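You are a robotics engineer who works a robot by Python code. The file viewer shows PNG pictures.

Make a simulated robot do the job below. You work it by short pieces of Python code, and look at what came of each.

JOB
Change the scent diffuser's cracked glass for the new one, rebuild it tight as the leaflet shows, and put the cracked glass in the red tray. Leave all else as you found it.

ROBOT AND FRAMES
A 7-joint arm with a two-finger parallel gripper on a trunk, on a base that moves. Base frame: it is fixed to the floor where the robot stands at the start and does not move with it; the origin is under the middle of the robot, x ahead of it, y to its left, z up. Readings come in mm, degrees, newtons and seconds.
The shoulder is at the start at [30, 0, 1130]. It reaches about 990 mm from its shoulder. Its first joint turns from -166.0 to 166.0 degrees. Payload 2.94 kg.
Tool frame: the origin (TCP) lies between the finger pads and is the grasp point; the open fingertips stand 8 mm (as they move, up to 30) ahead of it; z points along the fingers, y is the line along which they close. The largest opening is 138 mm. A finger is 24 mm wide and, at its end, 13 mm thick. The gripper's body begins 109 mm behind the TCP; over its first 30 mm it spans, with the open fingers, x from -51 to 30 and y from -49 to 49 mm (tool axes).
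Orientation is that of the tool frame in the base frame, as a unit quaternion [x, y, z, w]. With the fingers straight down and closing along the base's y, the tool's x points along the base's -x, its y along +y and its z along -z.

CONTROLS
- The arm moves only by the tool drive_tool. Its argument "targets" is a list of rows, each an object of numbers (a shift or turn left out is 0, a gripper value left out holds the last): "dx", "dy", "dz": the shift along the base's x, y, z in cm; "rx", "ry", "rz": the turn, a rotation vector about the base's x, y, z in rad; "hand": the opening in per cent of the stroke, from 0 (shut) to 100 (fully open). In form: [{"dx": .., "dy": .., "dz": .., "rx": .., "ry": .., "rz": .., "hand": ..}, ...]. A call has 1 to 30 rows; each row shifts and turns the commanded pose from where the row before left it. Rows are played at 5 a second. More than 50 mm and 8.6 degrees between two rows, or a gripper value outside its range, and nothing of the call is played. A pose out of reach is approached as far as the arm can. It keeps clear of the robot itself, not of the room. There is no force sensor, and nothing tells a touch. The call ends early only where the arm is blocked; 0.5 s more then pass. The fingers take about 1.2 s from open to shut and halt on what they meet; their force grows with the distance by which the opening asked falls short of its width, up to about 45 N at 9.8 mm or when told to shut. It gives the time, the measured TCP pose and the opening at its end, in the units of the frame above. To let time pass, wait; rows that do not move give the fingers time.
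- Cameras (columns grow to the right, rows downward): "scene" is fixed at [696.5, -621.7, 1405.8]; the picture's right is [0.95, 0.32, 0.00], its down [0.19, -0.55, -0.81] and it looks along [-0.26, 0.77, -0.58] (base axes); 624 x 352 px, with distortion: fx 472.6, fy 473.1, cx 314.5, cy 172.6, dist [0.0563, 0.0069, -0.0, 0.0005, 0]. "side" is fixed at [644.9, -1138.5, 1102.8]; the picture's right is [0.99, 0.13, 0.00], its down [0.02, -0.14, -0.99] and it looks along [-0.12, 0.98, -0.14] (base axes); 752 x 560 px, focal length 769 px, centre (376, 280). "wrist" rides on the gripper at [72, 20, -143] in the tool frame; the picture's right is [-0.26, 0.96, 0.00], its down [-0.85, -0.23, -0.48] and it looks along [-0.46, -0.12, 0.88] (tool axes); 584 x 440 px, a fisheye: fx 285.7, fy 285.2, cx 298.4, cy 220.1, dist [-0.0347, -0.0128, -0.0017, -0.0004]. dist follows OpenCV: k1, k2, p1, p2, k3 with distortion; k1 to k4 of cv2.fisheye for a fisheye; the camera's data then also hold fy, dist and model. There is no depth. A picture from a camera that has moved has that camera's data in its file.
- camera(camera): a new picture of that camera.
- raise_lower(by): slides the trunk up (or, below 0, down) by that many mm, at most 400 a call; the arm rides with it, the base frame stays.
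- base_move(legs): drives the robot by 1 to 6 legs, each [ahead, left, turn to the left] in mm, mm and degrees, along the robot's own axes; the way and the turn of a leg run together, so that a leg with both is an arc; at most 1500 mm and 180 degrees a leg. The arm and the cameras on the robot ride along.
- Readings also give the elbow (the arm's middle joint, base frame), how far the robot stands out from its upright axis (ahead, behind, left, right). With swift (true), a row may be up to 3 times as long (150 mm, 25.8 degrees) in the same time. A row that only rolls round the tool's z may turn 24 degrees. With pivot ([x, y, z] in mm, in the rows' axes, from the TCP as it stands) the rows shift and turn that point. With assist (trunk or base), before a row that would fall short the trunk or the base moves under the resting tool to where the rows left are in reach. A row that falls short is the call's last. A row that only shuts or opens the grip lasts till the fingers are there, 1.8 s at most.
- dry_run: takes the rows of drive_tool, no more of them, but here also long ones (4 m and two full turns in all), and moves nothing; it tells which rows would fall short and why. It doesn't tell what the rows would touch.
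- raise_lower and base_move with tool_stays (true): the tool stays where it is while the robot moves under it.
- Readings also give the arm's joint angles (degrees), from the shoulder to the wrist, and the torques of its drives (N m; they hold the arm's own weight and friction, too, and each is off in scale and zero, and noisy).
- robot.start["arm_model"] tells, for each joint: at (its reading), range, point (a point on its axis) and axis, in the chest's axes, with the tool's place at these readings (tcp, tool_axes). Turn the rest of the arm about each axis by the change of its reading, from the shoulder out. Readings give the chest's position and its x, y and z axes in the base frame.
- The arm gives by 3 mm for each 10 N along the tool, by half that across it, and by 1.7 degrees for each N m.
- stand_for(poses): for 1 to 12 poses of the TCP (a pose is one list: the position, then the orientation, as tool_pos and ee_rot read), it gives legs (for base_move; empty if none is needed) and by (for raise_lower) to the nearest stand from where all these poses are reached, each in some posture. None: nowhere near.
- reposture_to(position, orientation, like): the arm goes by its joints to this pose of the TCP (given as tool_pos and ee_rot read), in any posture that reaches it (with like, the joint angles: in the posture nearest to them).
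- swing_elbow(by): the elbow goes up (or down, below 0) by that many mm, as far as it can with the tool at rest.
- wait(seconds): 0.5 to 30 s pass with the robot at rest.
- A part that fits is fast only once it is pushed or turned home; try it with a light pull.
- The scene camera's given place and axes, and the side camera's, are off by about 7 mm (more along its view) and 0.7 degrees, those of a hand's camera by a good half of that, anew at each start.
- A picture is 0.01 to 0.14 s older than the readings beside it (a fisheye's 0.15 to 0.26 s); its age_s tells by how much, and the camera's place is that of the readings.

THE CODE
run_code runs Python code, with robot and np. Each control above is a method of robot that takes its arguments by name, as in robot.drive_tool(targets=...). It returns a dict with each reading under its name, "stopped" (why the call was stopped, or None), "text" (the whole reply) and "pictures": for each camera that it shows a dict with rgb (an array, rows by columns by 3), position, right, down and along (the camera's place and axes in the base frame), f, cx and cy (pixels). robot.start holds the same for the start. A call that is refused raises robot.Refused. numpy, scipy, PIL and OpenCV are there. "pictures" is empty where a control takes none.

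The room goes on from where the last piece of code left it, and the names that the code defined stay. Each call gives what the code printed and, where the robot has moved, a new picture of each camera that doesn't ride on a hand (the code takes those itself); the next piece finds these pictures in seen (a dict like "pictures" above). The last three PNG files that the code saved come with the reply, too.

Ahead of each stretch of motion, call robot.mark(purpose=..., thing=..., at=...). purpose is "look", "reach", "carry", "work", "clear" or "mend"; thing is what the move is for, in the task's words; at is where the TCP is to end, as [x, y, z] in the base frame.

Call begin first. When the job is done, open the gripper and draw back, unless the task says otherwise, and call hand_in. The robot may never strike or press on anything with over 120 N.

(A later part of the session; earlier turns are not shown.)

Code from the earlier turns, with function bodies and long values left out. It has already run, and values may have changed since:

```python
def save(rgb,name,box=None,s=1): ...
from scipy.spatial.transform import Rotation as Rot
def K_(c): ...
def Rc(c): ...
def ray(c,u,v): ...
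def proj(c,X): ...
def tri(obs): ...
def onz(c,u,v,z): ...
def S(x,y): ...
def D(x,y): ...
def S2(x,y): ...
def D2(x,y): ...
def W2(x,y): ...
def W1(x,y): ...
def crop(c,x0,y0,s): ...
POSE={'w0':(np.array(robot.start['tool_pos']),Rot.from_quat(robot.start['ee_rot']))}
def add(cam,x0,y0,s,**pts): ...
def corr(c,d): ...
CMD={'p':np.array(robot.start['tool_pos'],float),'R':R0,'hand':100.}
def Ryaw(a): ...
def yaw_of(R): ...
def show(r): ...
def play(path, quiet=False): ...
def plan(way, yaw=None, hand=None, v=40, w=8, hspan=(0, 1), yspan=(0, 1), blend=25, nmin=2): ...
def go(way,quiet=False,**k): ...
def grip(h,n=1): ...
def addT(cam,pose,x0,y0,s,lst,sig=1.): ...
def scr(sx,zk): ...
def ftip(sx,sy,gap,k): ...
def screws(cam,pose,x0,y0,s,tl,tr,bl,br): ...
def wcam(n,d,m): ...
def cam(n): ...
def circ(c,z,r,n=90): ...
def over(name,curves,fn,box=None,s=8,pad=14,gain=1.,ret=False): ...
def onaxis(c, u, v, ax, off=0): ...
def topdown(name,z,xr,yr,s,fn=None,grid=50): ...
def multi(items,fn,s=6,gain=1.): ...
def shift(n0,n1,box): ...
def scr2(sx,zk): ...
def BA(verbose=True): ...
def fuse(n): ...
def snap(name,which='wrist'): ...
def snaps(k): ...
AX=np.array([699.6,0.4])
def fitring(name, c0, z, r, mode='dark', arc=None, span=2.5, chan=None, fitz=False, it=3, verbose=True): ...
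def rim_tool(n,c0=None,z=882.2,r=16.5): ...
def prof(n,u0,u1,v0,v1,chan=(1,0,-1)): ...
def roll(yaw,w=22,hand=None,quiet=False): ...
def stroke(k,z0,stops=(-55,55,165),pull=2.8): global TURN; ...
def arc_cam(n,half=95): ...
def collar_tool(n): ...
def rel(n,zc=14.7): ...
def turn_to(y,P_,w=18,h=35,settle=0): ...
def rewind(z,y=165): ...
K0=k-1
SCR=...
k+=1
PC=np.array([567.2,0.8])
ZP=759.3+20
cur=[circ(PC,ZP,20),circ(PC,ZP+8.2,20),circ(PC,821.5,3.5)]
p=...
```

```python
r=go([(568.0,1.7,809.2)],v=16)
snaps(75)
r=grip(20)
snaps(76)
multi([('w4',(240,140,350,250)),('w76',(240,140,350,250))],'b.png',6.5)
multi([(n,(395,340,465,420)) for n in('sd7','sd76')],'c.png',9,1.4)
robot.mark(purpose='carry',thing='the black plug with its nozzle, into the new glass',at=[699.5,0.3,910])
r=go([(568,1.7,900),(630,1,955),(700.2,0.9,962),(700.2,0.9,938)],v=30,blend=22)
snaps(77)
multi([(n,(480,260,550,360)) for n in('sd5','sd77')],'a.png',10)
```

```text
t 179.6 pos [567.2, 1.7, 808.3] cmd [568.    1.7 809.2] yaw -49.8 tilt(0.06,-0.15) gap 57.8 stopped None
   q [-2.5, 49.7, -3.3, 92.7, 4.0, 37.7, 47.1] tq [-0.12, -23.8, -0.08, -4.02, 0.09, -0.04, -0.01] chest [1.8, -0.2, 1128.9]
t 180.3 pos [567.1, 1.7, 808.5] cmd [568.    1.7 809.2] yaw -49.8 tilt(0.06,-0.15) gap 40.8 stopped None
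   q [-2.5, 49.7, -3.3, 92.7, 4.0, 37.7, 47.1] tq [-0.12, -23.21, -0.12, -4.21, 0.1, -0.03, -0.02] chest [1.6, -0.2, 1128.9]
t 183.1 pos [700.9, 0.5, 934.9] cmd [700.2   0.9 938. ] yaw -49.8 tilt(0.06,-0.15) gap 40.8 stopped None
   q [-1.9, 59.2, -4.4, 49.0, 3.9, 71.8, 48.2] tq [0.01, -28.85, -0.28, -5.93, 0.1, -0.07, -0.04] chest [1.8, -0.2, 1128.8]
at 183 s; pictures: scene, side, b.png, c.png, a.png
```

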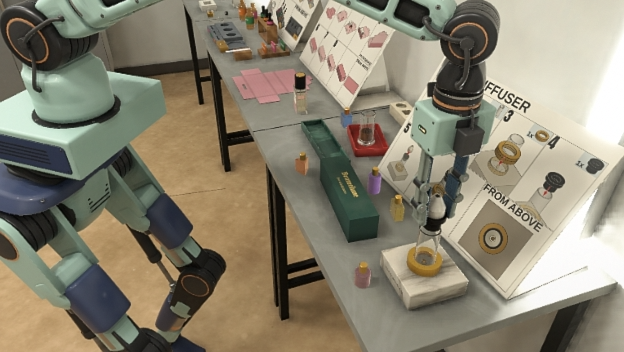

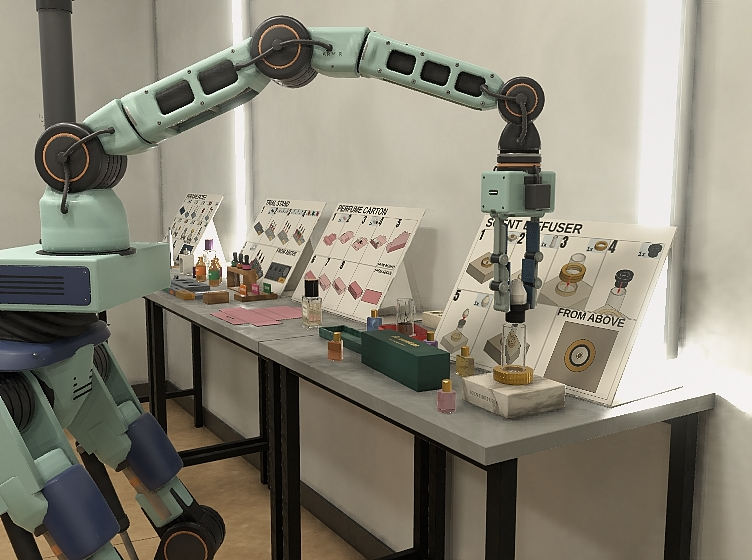

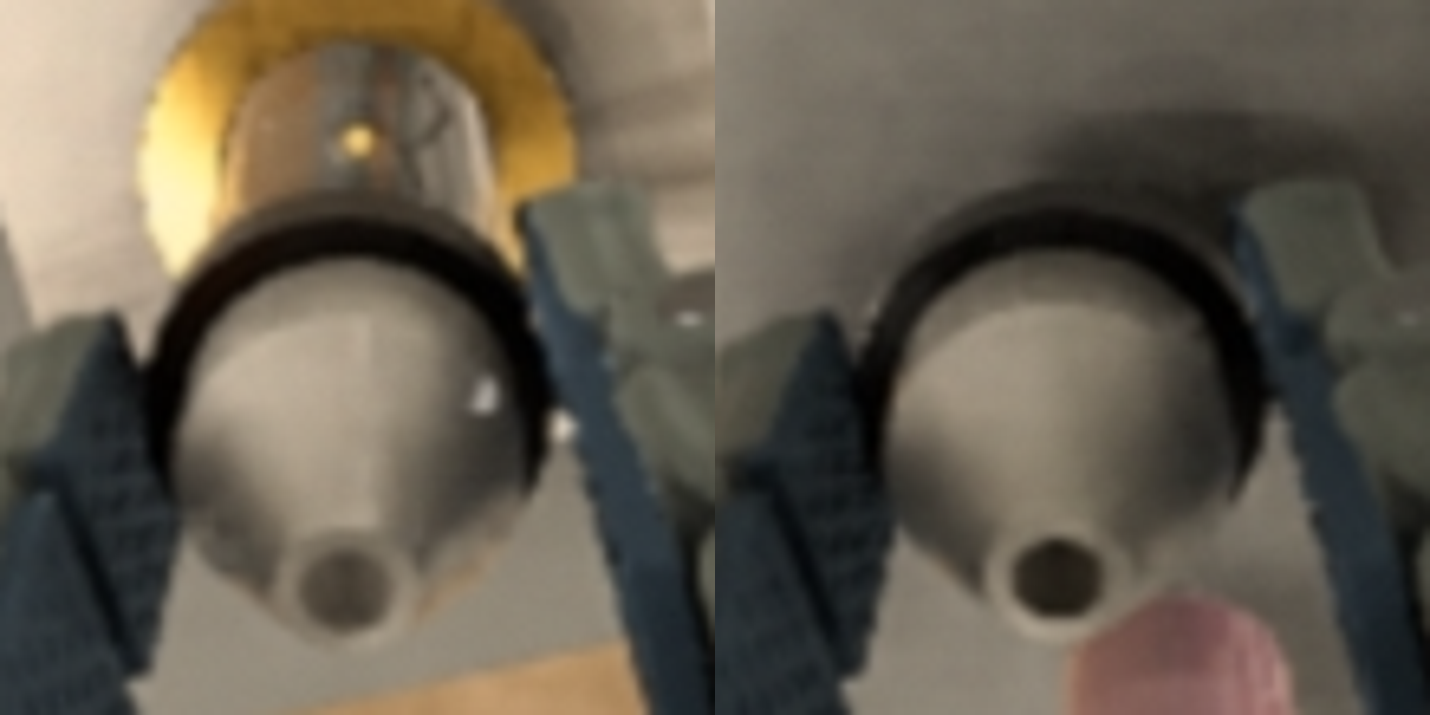

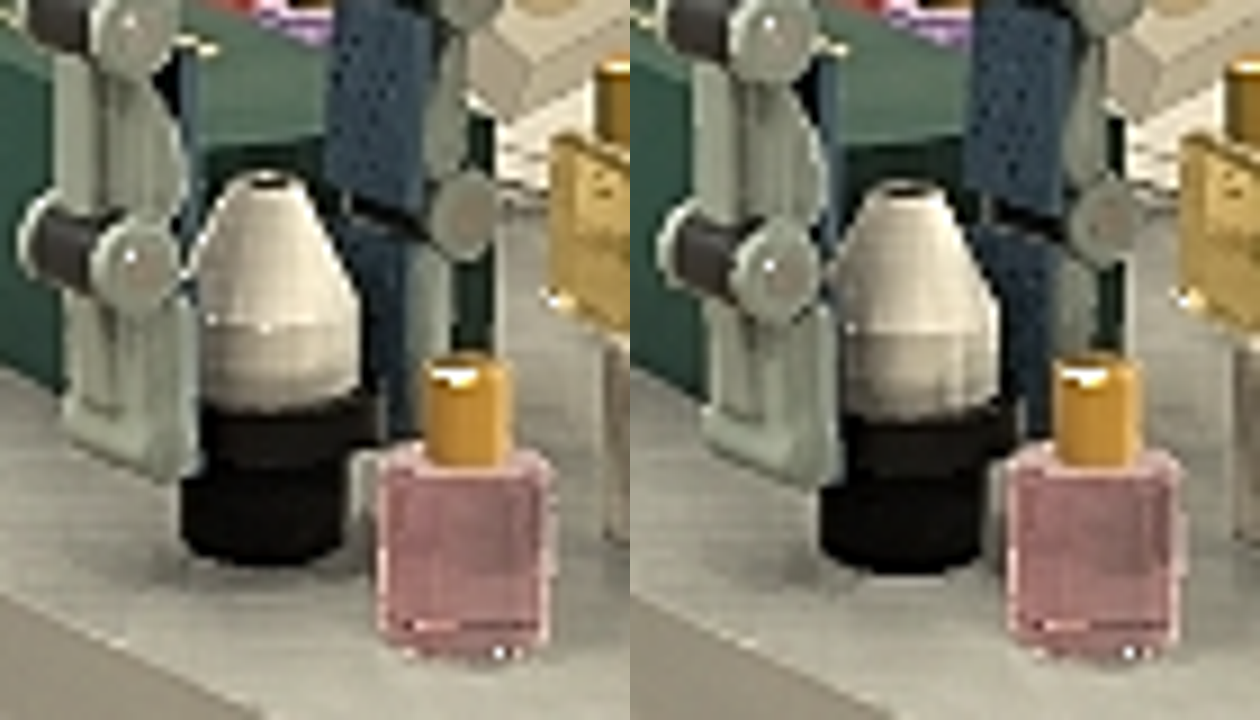

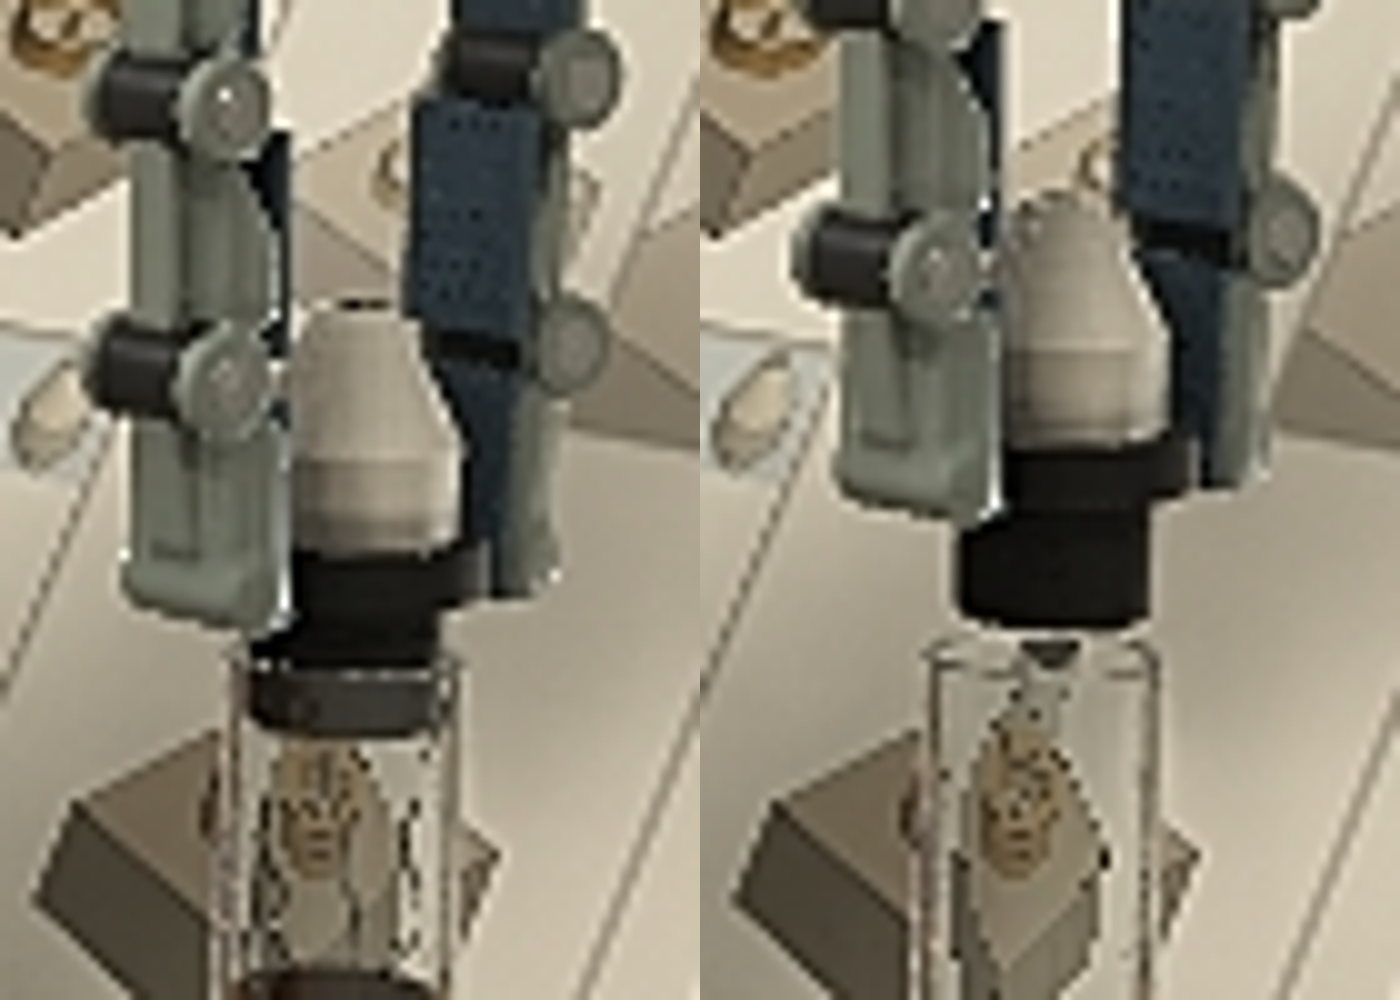

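```python
multi([('w5',(240,110,350,250)),('w77',(240,110,350,250))],'a.png',6.5)
multi([(n,(405,175,460,260)) for n in('sc77','sc74')],'b.png',11)
with np.printoptions(precision=2):
  for n in('w4','w5','w77'):
    p,R=POSE[n]
    xc=fitring(n,AX,814.5,29.4,'down',chan=(1,0,-1),arc=[(arc_cam(n)[0][0]+5,arc_cam(n)[0][0]+45),(arc_cam(n)[0][1]-45,arc_cam(n)[0][1]-5)],verbose=False)
    xb=fitring(n,AX,798.5,29.4,'down',chan=(1,0,-1),arc=arc_cam(n,60),verbose=False)
    xt=fitring(n,p[:2],p[2]+14.3,3.6,'up',span=2.2,verbose=False)
    xn=fitring(n,p[:2],p[2]-19.8,16,'down',arc=arc_cam(n,80),verbose=False)
    print(n,p,'collar',xc,xb,'tip',xt,'nozzle foot',xn,'diff',xc[:2]-xn[:2])
```

```text
w4 [698.35   0.08 910.77] collar [698.43  -0.58  29.85] [700.63  -4.3   30.86] tip [699.4   -1.15   3.81] nozzle foot [699.36  -0.96  16.23] diff [-0.93  0.38]
w5 [699.06   0.64 920.61] collar [699.1   -0.87  30.14] [705.86  -6.7   36.14] tip [700.25  -0.51   3.84] nozzle foot [700.05  -0.35  16.18] diff [-0.95 -0.52]
w77 [700.32   0.57 935.46] collar [698.52   0.41  29.77] [702.04  -4.99  32.78] tip [700.54   0.36   3.76] nozzle foot [700.57   0.1   16.38] diff [-2.05  0.31]
at 183 s; pictures: a.png, b.png
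```

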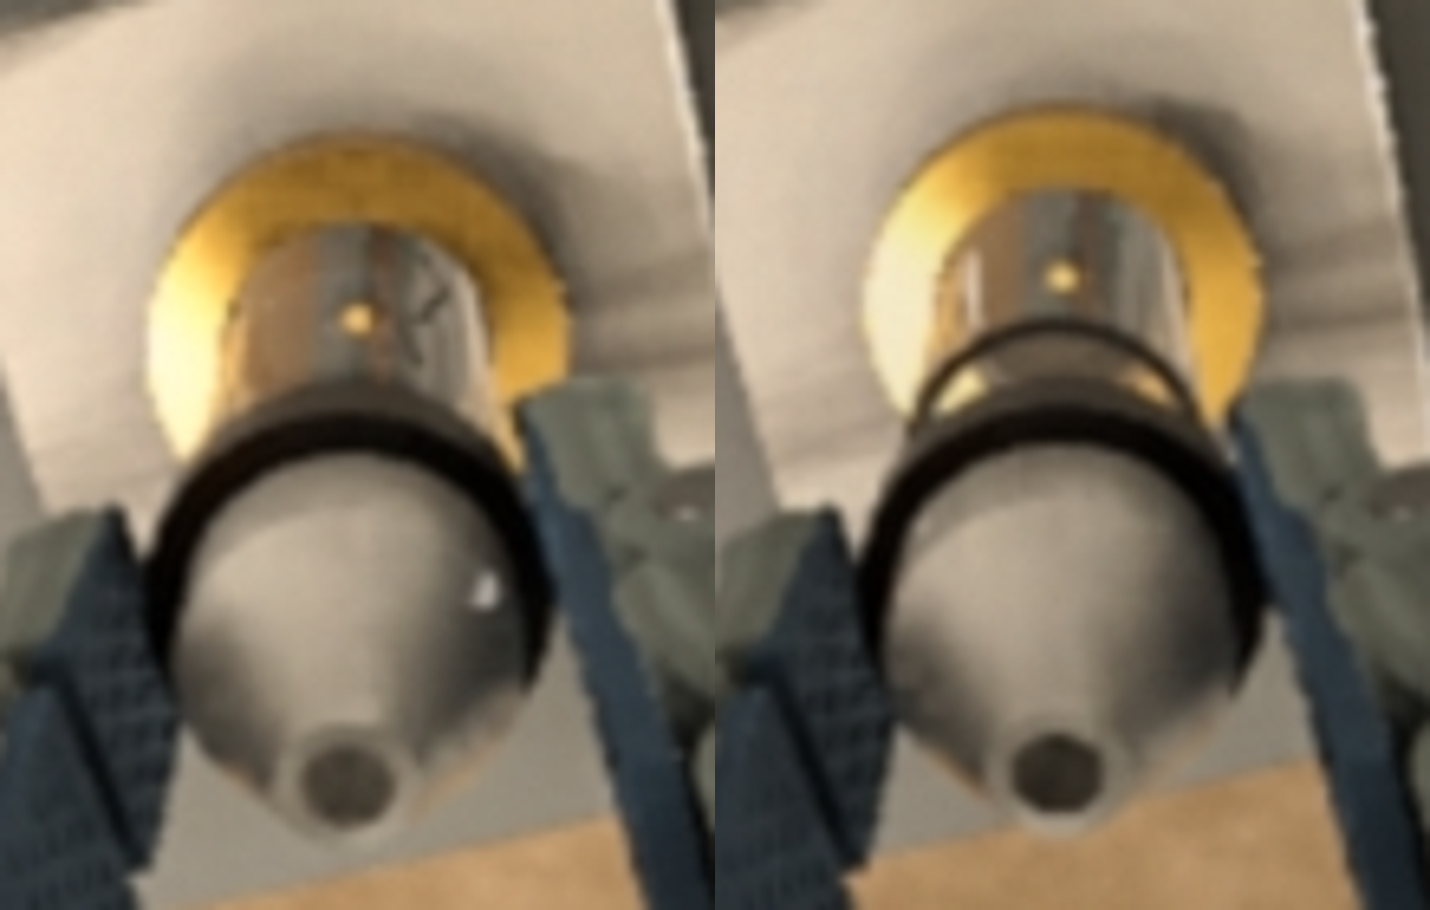

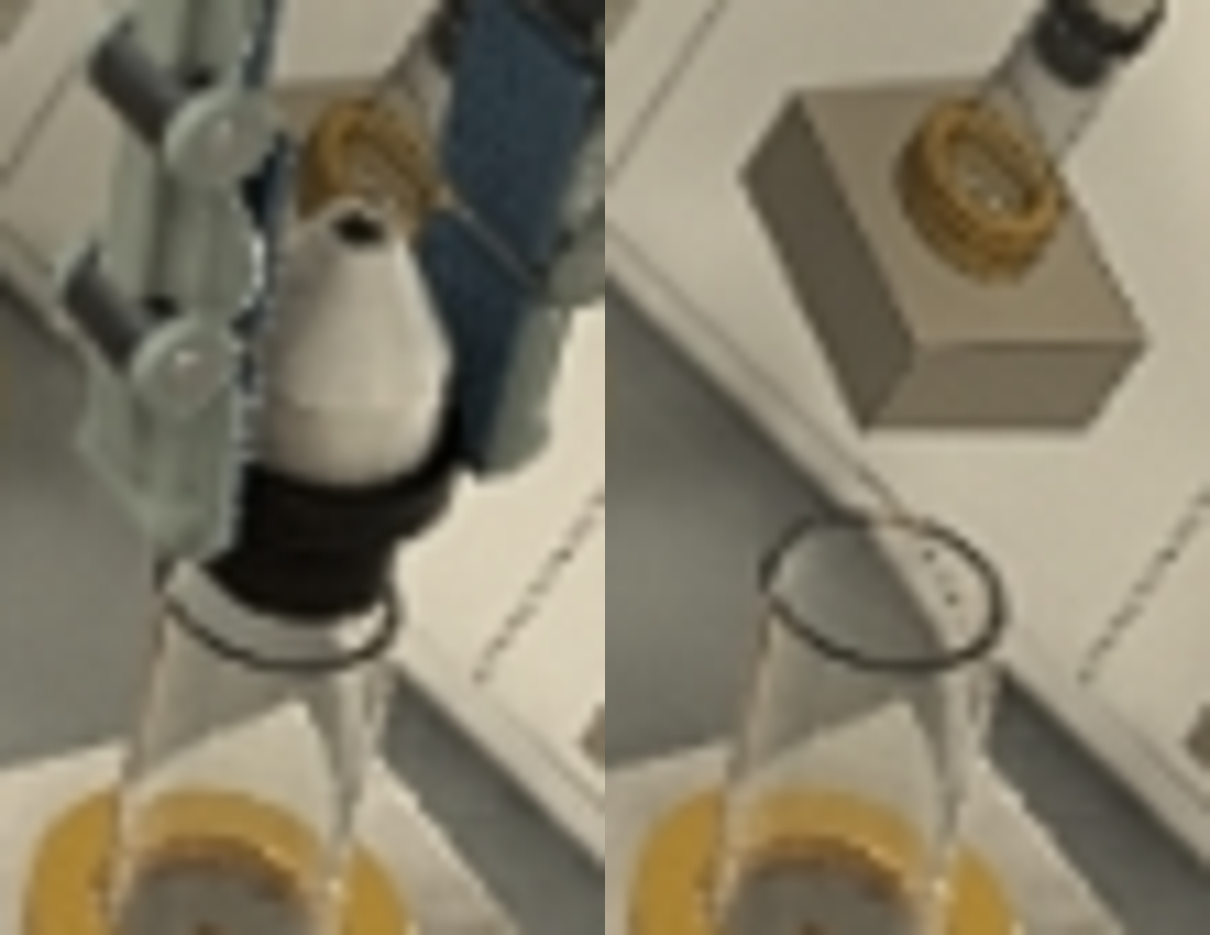

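```python
r=play([(np.array(q),CMD['R'],20) for q in [(699.3,1.1,937),(698.9,1.2,934.5),(698.9,1.2,931),(698.9,1.2,927),(698.9,1.2,923),(698.9,1.2,920),(698.9,1.2,918.5)]])
snaps(78)
multi([(n,(480,270,550,370)) for n in('sd4','sd78')],'a.png',10)
```

```text
t 184.7 pos [699.4, 1.0, 917.5] cmd [698.9   1.2 918.5] yaw -49.8 tilt(0.06,-0.15) gap 40.8 stopped None
   q [-2.0, 60.1, -4.4, 50.3, 4.0, 69.6, 48.2] tq [-0.15, -28.33, -0.17, -5.81, 0.11, -0.08, -0.02] chest [1.7, -0.2, 1128.8]
at 185 s; pictures: scene, side, a.png
```

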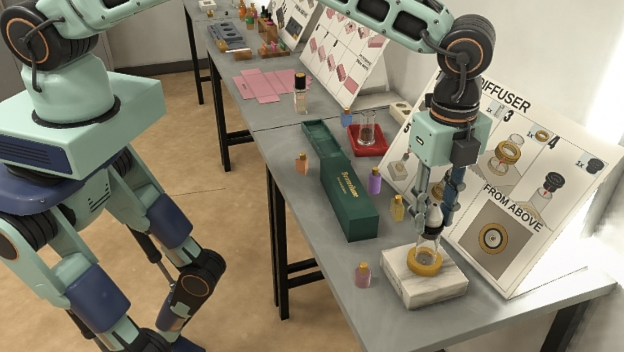

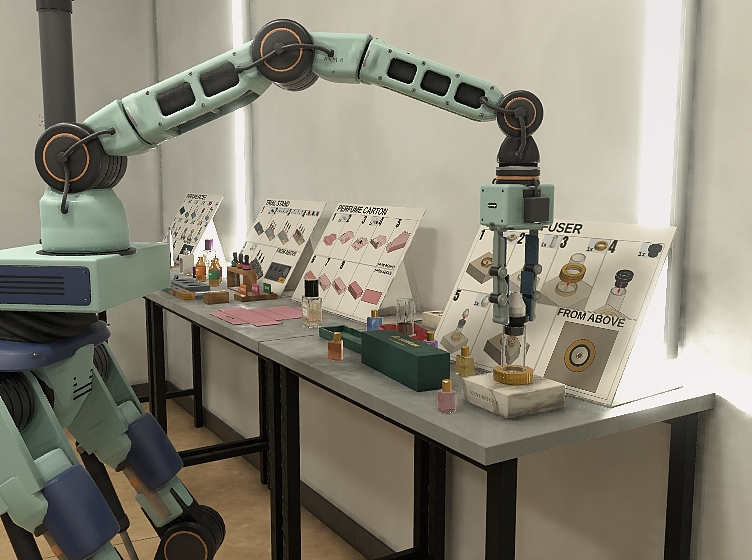

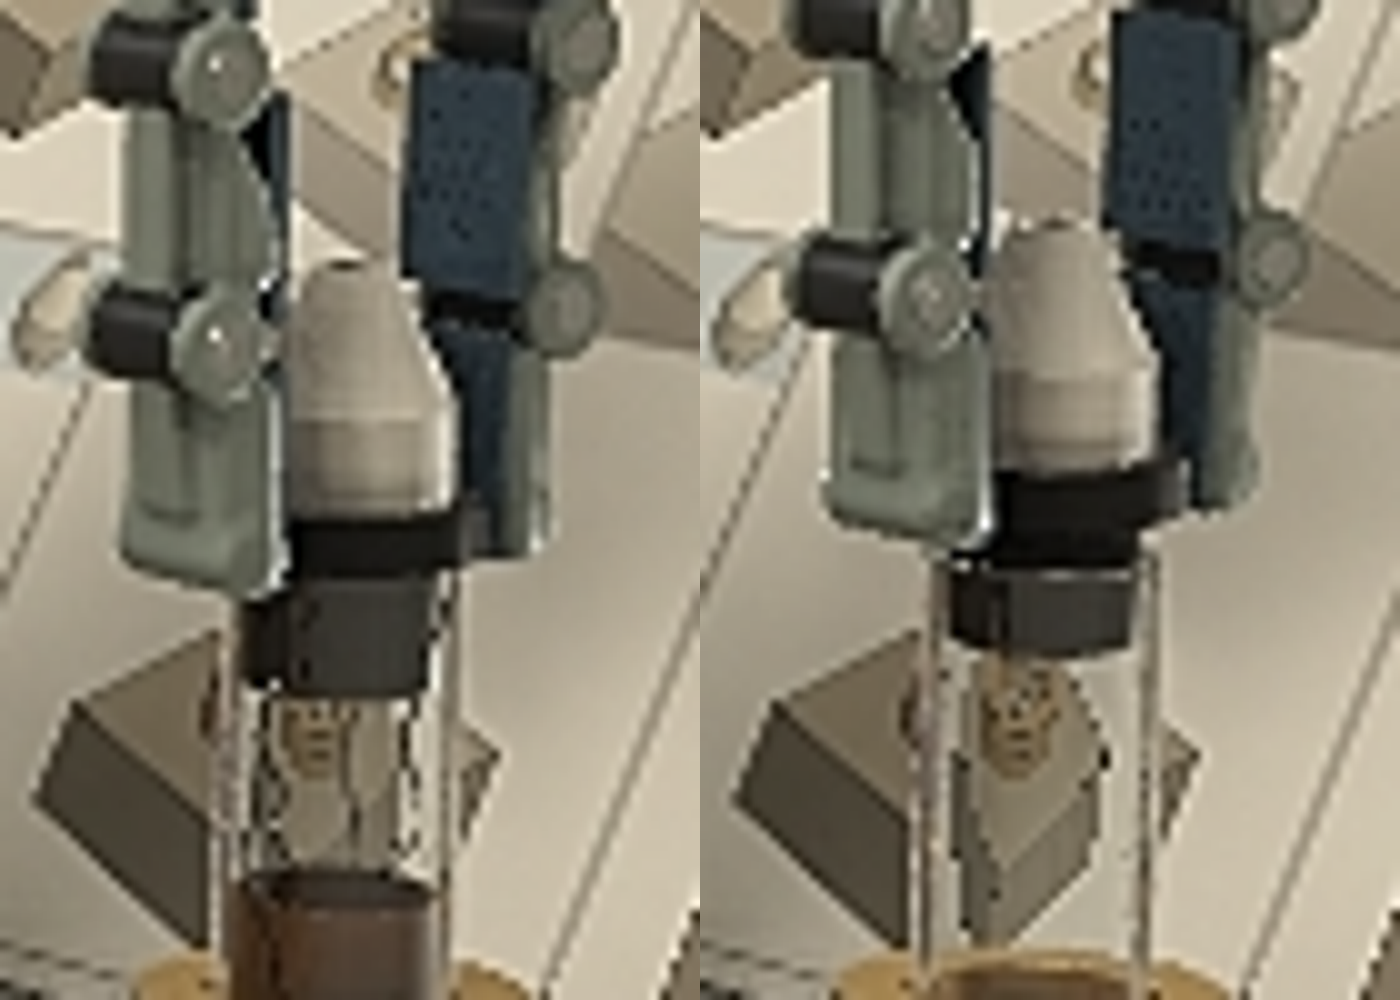

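```python
robot.mark(purpose='work',thing='press the black plug home in the new glass',at=[699.4,0.6,910.5])
r=play([(np.array([699.0,1.1,z]),CMD['R'],20) for z in [916,913.5,911.5,909.5,907.5,906.5,906.5]])
snaps(79)
print('nozzle',shift('sd4','sd79',(510,305,524,326)),'hand',shift('sd4','sd79',(485,195,545,228)))
multi([(n,(480,270,550,370)) for n in('sd4','sd79')],'a.png',10)
multi([('w4',(240,110,350,250)),('w79',(240,110,350,250))],'b.png',6.5)
```

```text
t 186.2 pos [699.3, 0.4, 910.5] cmd [699.    1.1 906.5] yaw -49.8 tilt(0.21,-0.10) gap 40.8 stopped None
   q [-1.9, 60.7, -4.3, 50.4, 4.0, 68.9, 48.1] tq [-0.15, -20.16, -0.08, -3.82, 0.07, -0.45, -0.01] chest [-0.9, 0.6, 1128.7]
nozzle [-0.68, 0.04, 0.99] hand [-0.43, -0.11, 0.95]
at 186 s; pictures: scene, side, a.png, b.png
```

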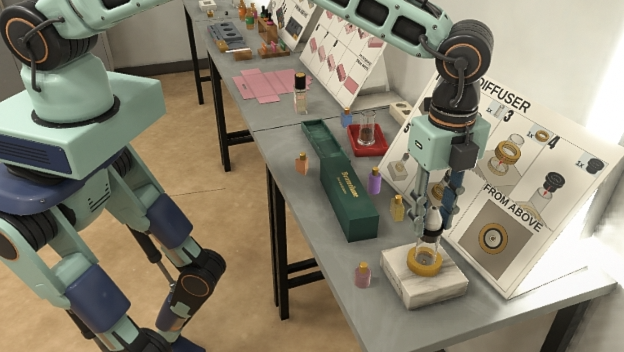

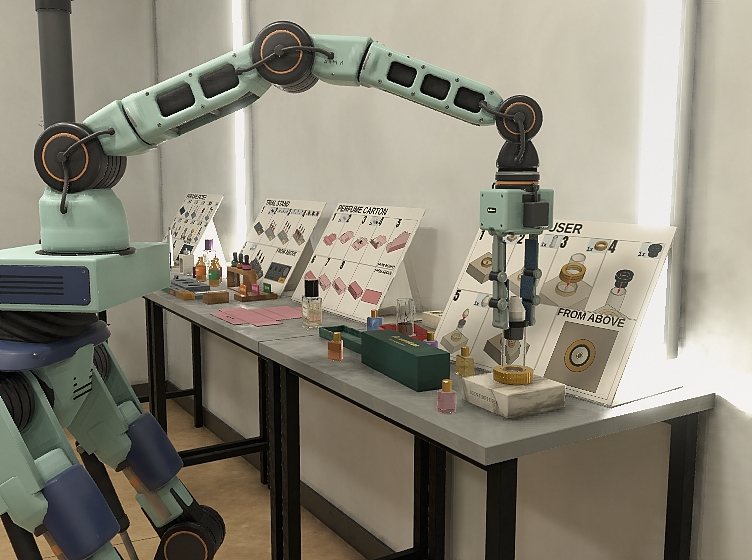

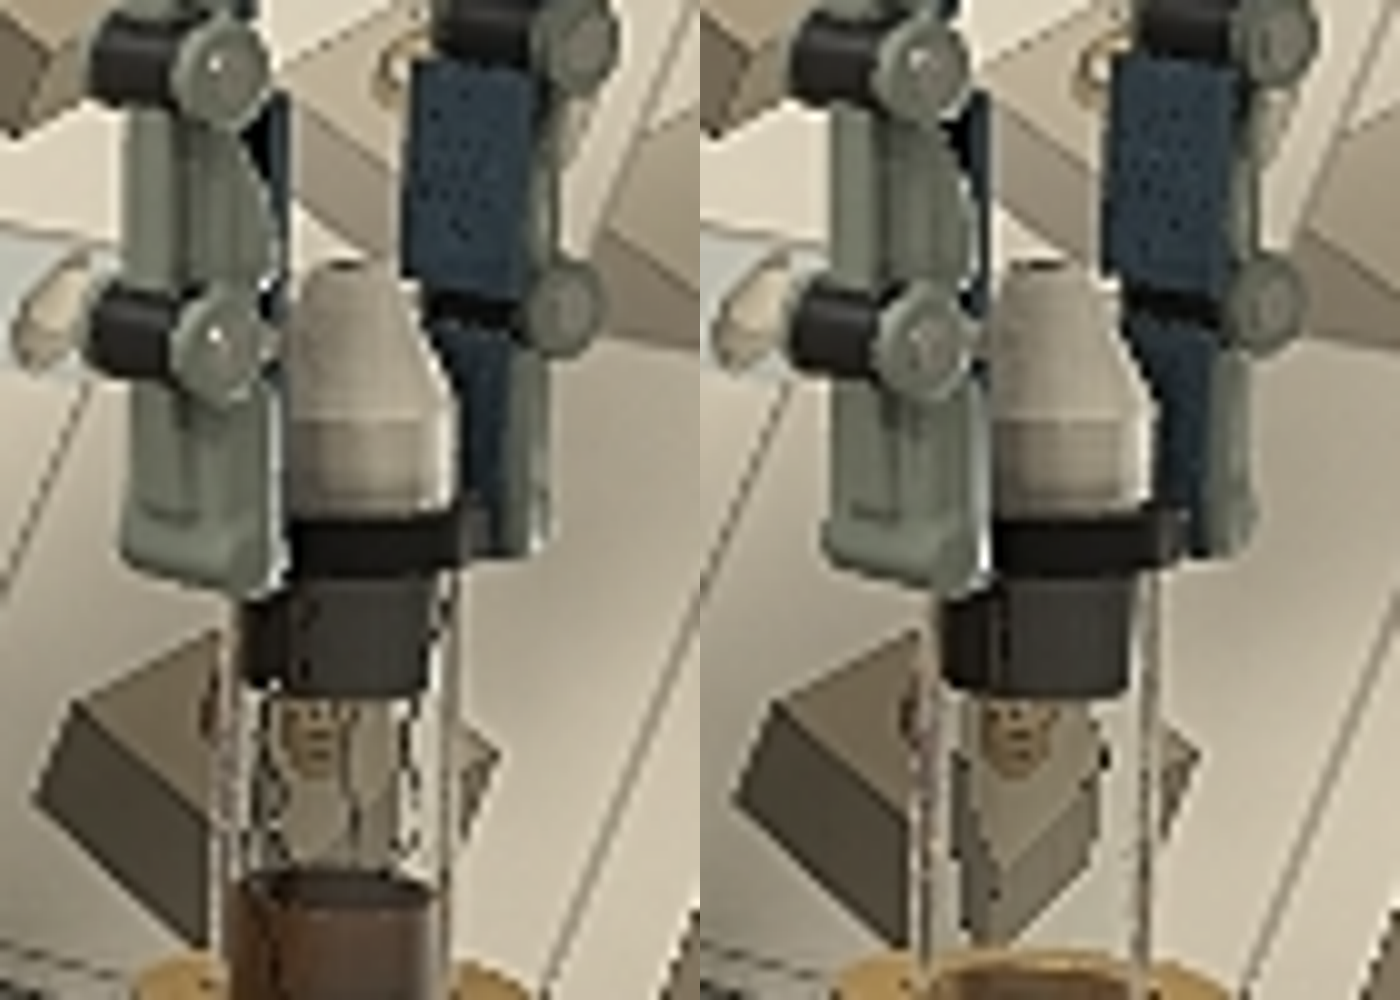

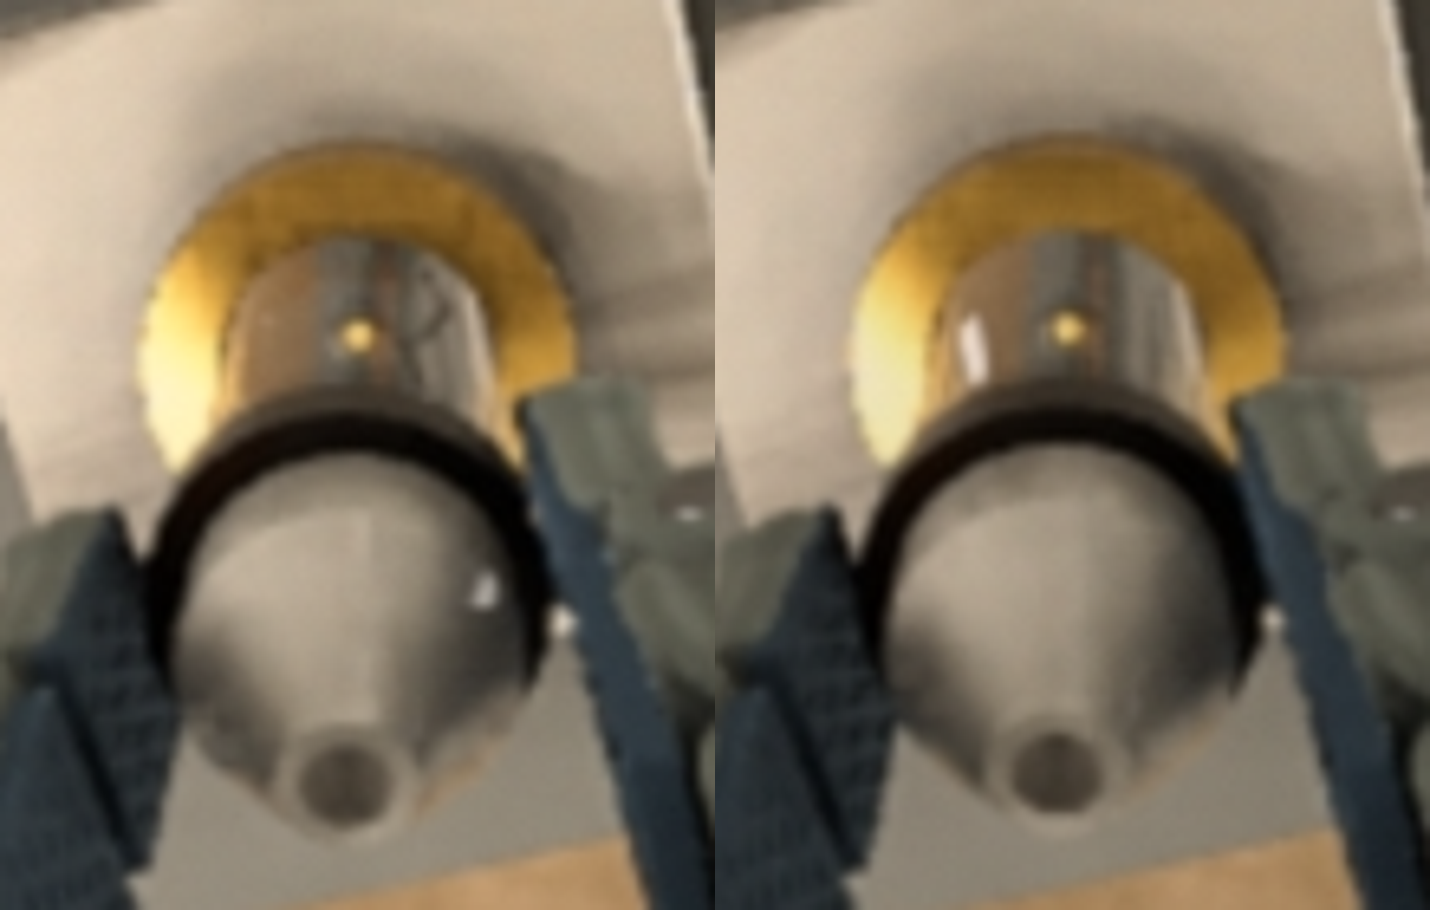

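```python
r=play([(np.array([699.2,0.9,z]),CMD['R'],20) for z in [909.5,912,913.5,913.5,913.5]])
snaps(80)
print('nozzle',shift('sd79','sd80',(510,305,524,326)),'hand',shift('sd79','sd80',(485,195,545,228)))
multi([(n,(480,270,550,370)) for n in('sd79','sd80')],'a.png',10)
```

```text
t 187.3 pos [699.8, -0.2, 911.8] cmd [699.2   0.9 913.5] yaw -49.8 tilt(0.06,-0.15) gap 40.8 stopped None
   q [-1.9, 60.5, -4.4, 50.6, 4.0, 69.0, 48.1] tq [-0.14, -28.2, -0.24, -6.07, 0.1, 0.04, -0.01] chest [-0.3, -0.3, 1129.4]
nozzle [0.18, -0.5, 0.99] hand [0.26, -0.23, 0.96]
at 187 s; pictures: scene, side, a.png
```

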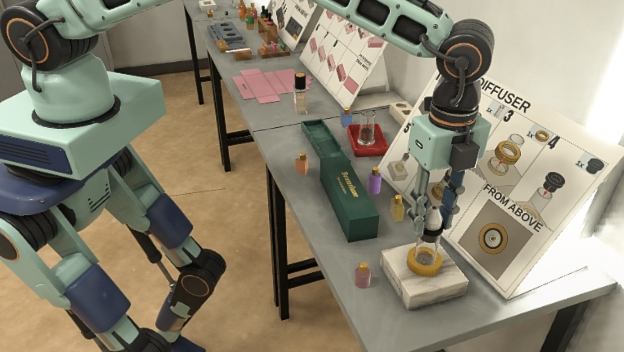

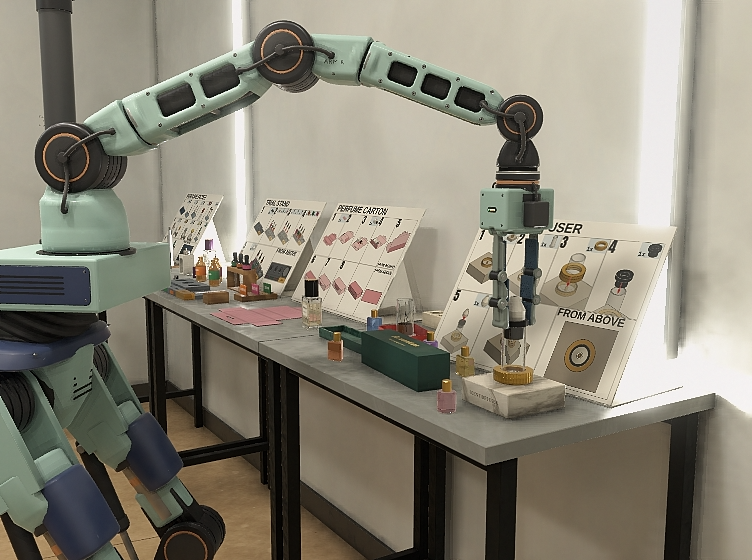

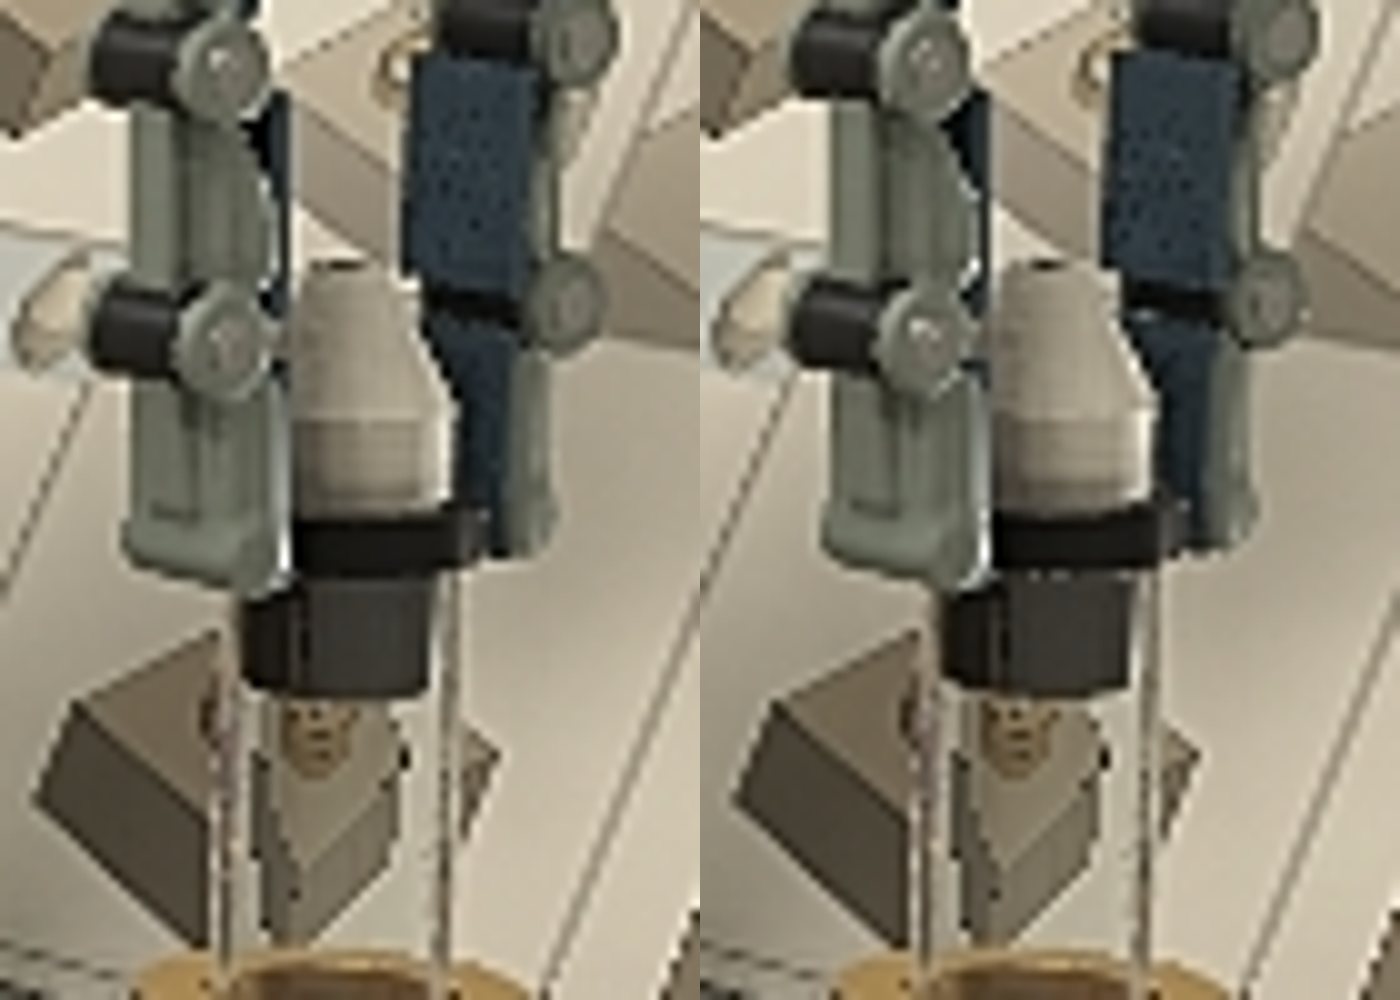

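```python
r=play([(np.array([699.2,0.9,z]),CMD['R'],20) for z in [915,915,915]])
snaps(81)
print('nozzle',shift('sd79','sd81',(510,305,524,326)),'hand',shift('sd79','sd81',(485,195,545,228)),'base',shift('sd79','sd81',(466,392,570,410)))
multi([(n,(480,270,550,370)) for n in('sd80','sd81')],'a.png',10)
print('first pull: nozzle',shift('sd4','sd5',(510,305,524,326)) if 0 else '')
```

```text
t 188.0 pos [699.6, 0.4, 913.8] cmd [699.2   0.9 915. ] yaw -49.8 tilt(0.06,-0.15) gap 40.8 stopped None
   q [-1.9, 60.3, -4.4, 50.5, 4.0, 69.2, 48.2] tq [-0.1, -27.65, -0.14, -6.21, 0.1, 0.09, -0.01] chest [-0.3, -0.3, 1129.4]
nozzle [0.29, -1.87, 0.99] hand [0.49, -1.99, 0.98] base [-0.02, 0.01, 1.0]
first pull: nozzle
at 188 s; pictures: scene, side, a.png
```

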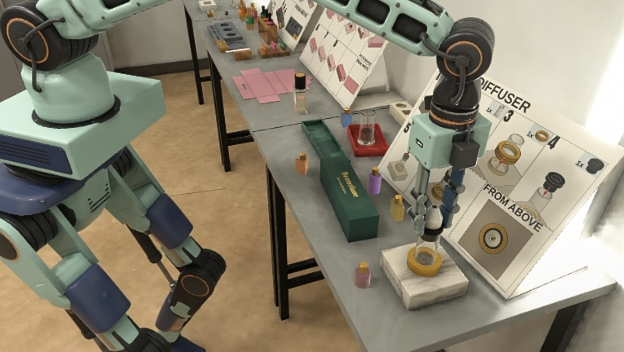

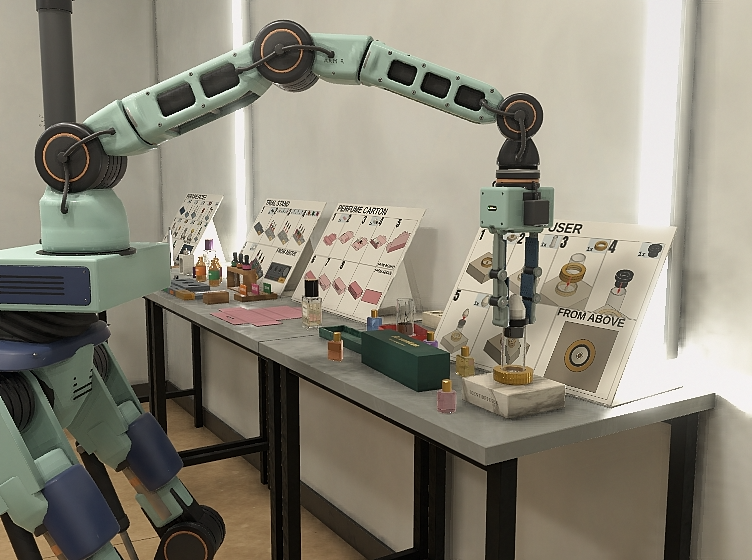

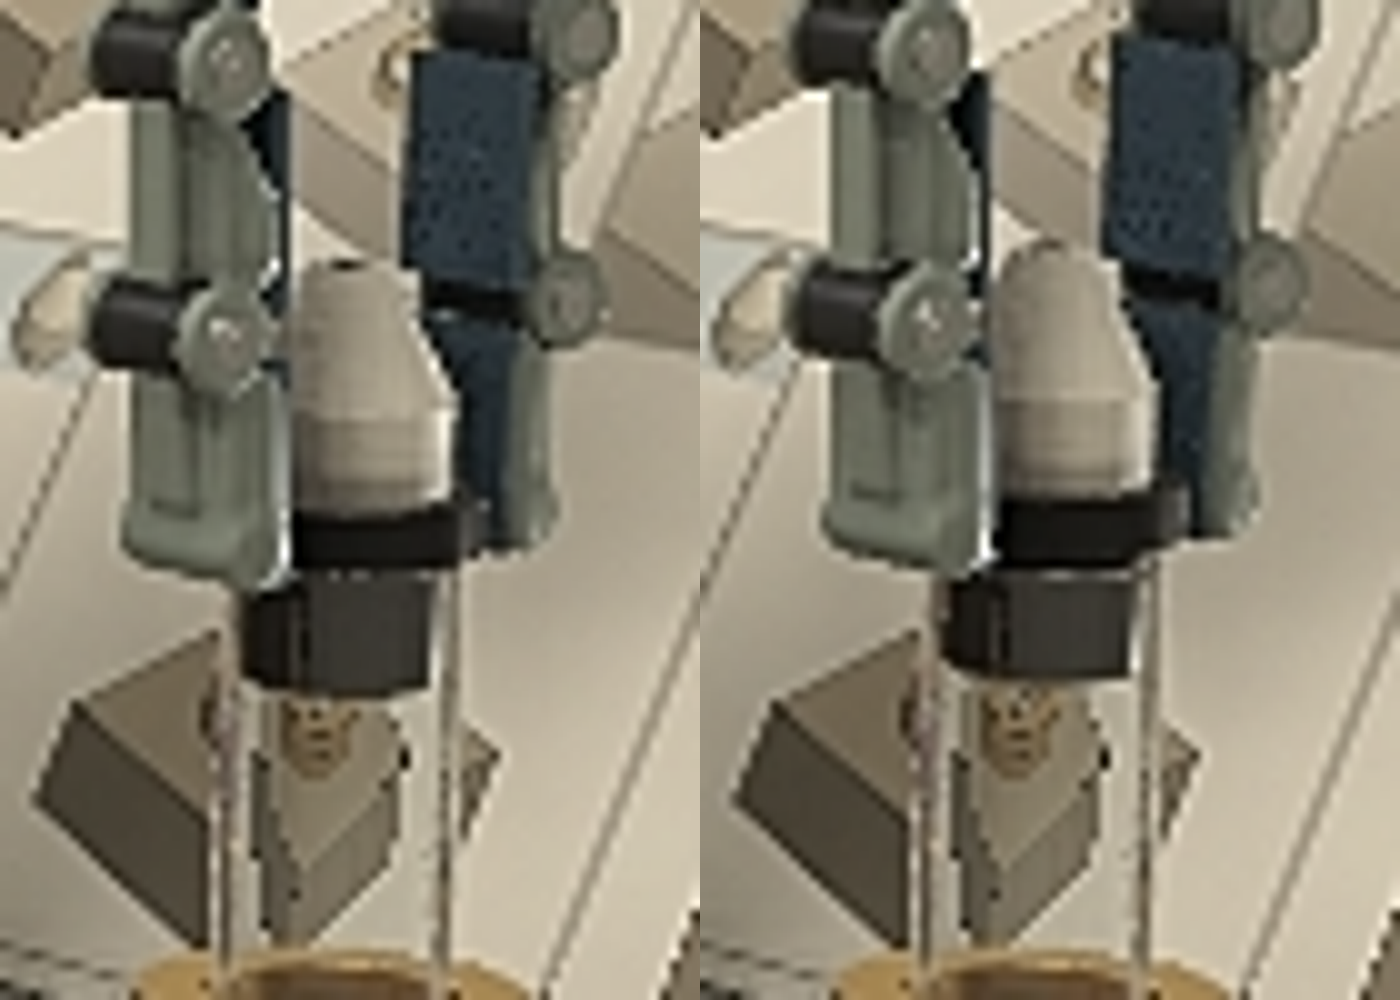

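```python
r=play([(np.array([699.0,1.0,z]),CMD['R'],20) for z in [921,929,935,937,934,928,922,917.5,915,915]])
snaps(82)
print('nozzle',shift('sd79','sd82',(510,305,524,326)),'hand',shift('sd79','sd82',(485,195,545,228)))
for zs in ([912,909.5,907.5,907.5],[905,903,903,903],[901,900,900,900]):
    r=play([(np.array([699.2,1.0,z]),CMD['R'],20) for z in zs])
    snaps(83)
    print('nozzle',shift('sd4','sd83',(510,305,524,326)),'hand',shift('sd79','sd83',(485,195,545,228)))
multi([(n,(480,270,550,370)) for n in('sd4','sd83')],'a.png',10)
multi([('w79',(240,110,350,250)),('w83',(240,110,350,250))],'b.png',6.5)
```

```text
t 190.1 pos [699.4, 0.1, 913.9] cmd [699.   1. 915.] yaw -49.8 tilt(0.06,-0.15) gap 40.8 stopped None
   q [-1.9, 60.3, -4.4, 50.5, 4.0, 69.2, 48.1] tq [-0.16, -28.4, -0.22, -5.77, 0.11, -0.08, 0.0] chest [-0.3, -0.3, 1129.4]
nozzle [0.29, -2.29, 0.99] hand [0.32, 1.13, 0.81]
t 191.0 pos [698.5, 0.7, 911.6] cmd [699.2   1.  907.5] yaw -49.8 tilt(0.21,-0.10) gap 40.8 stopped None
   q [-1.9, 60.7, -4.4, 50.5, 4.1, 68.9, 48.1] tq [-0.14, -21.04, -0.08, -4.2, 0.1, -0.34, 0.01] chest [-1.1, -0.1, 1129.0]
nozzle [-0.49, 0.05, 0.99] hand [0.07, 0.0, 0.99]
t 191.9 pos [698.5, 0.7, 911.6] cmd [699.2   1.  903. ] yaw -49.8 tilt(0.21,-0.10) gap 40.8 stopped None
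   q [-1.9, 60.9, -4.4, 50.2, 4.1, 69.0, 48.1] tq [-0.19, -15.1, 0.01, -2.22, 0.1, -0.79, 0.0] chest [-2.6, 1.3, 1129.9]
nozzle [-0.49, 0.08, 0.99] hand [-0.06, 0.02, 1.0]
t 192.8 pos [698.5, 0.7, 911.6] cmd [699.2   1.  900. ] yaw -49.8 tilt(0.26,-0.25) gap 40.8 stopped None
   q [-1.9, 60.9, -4.5, 50.1, 4.0, 68.9, 48.1] tq [-0.14, -13.02, 0.11, -1.47, 0.13, -1.05, 0.0] chest [-2.9, 1.3, 1129.8]
nozzle [-0.47, 0.09, 0.99] hand [-0.14, -0.01, 0.99]
at 193 s; pictures: scene, side, a.png, b.png
```

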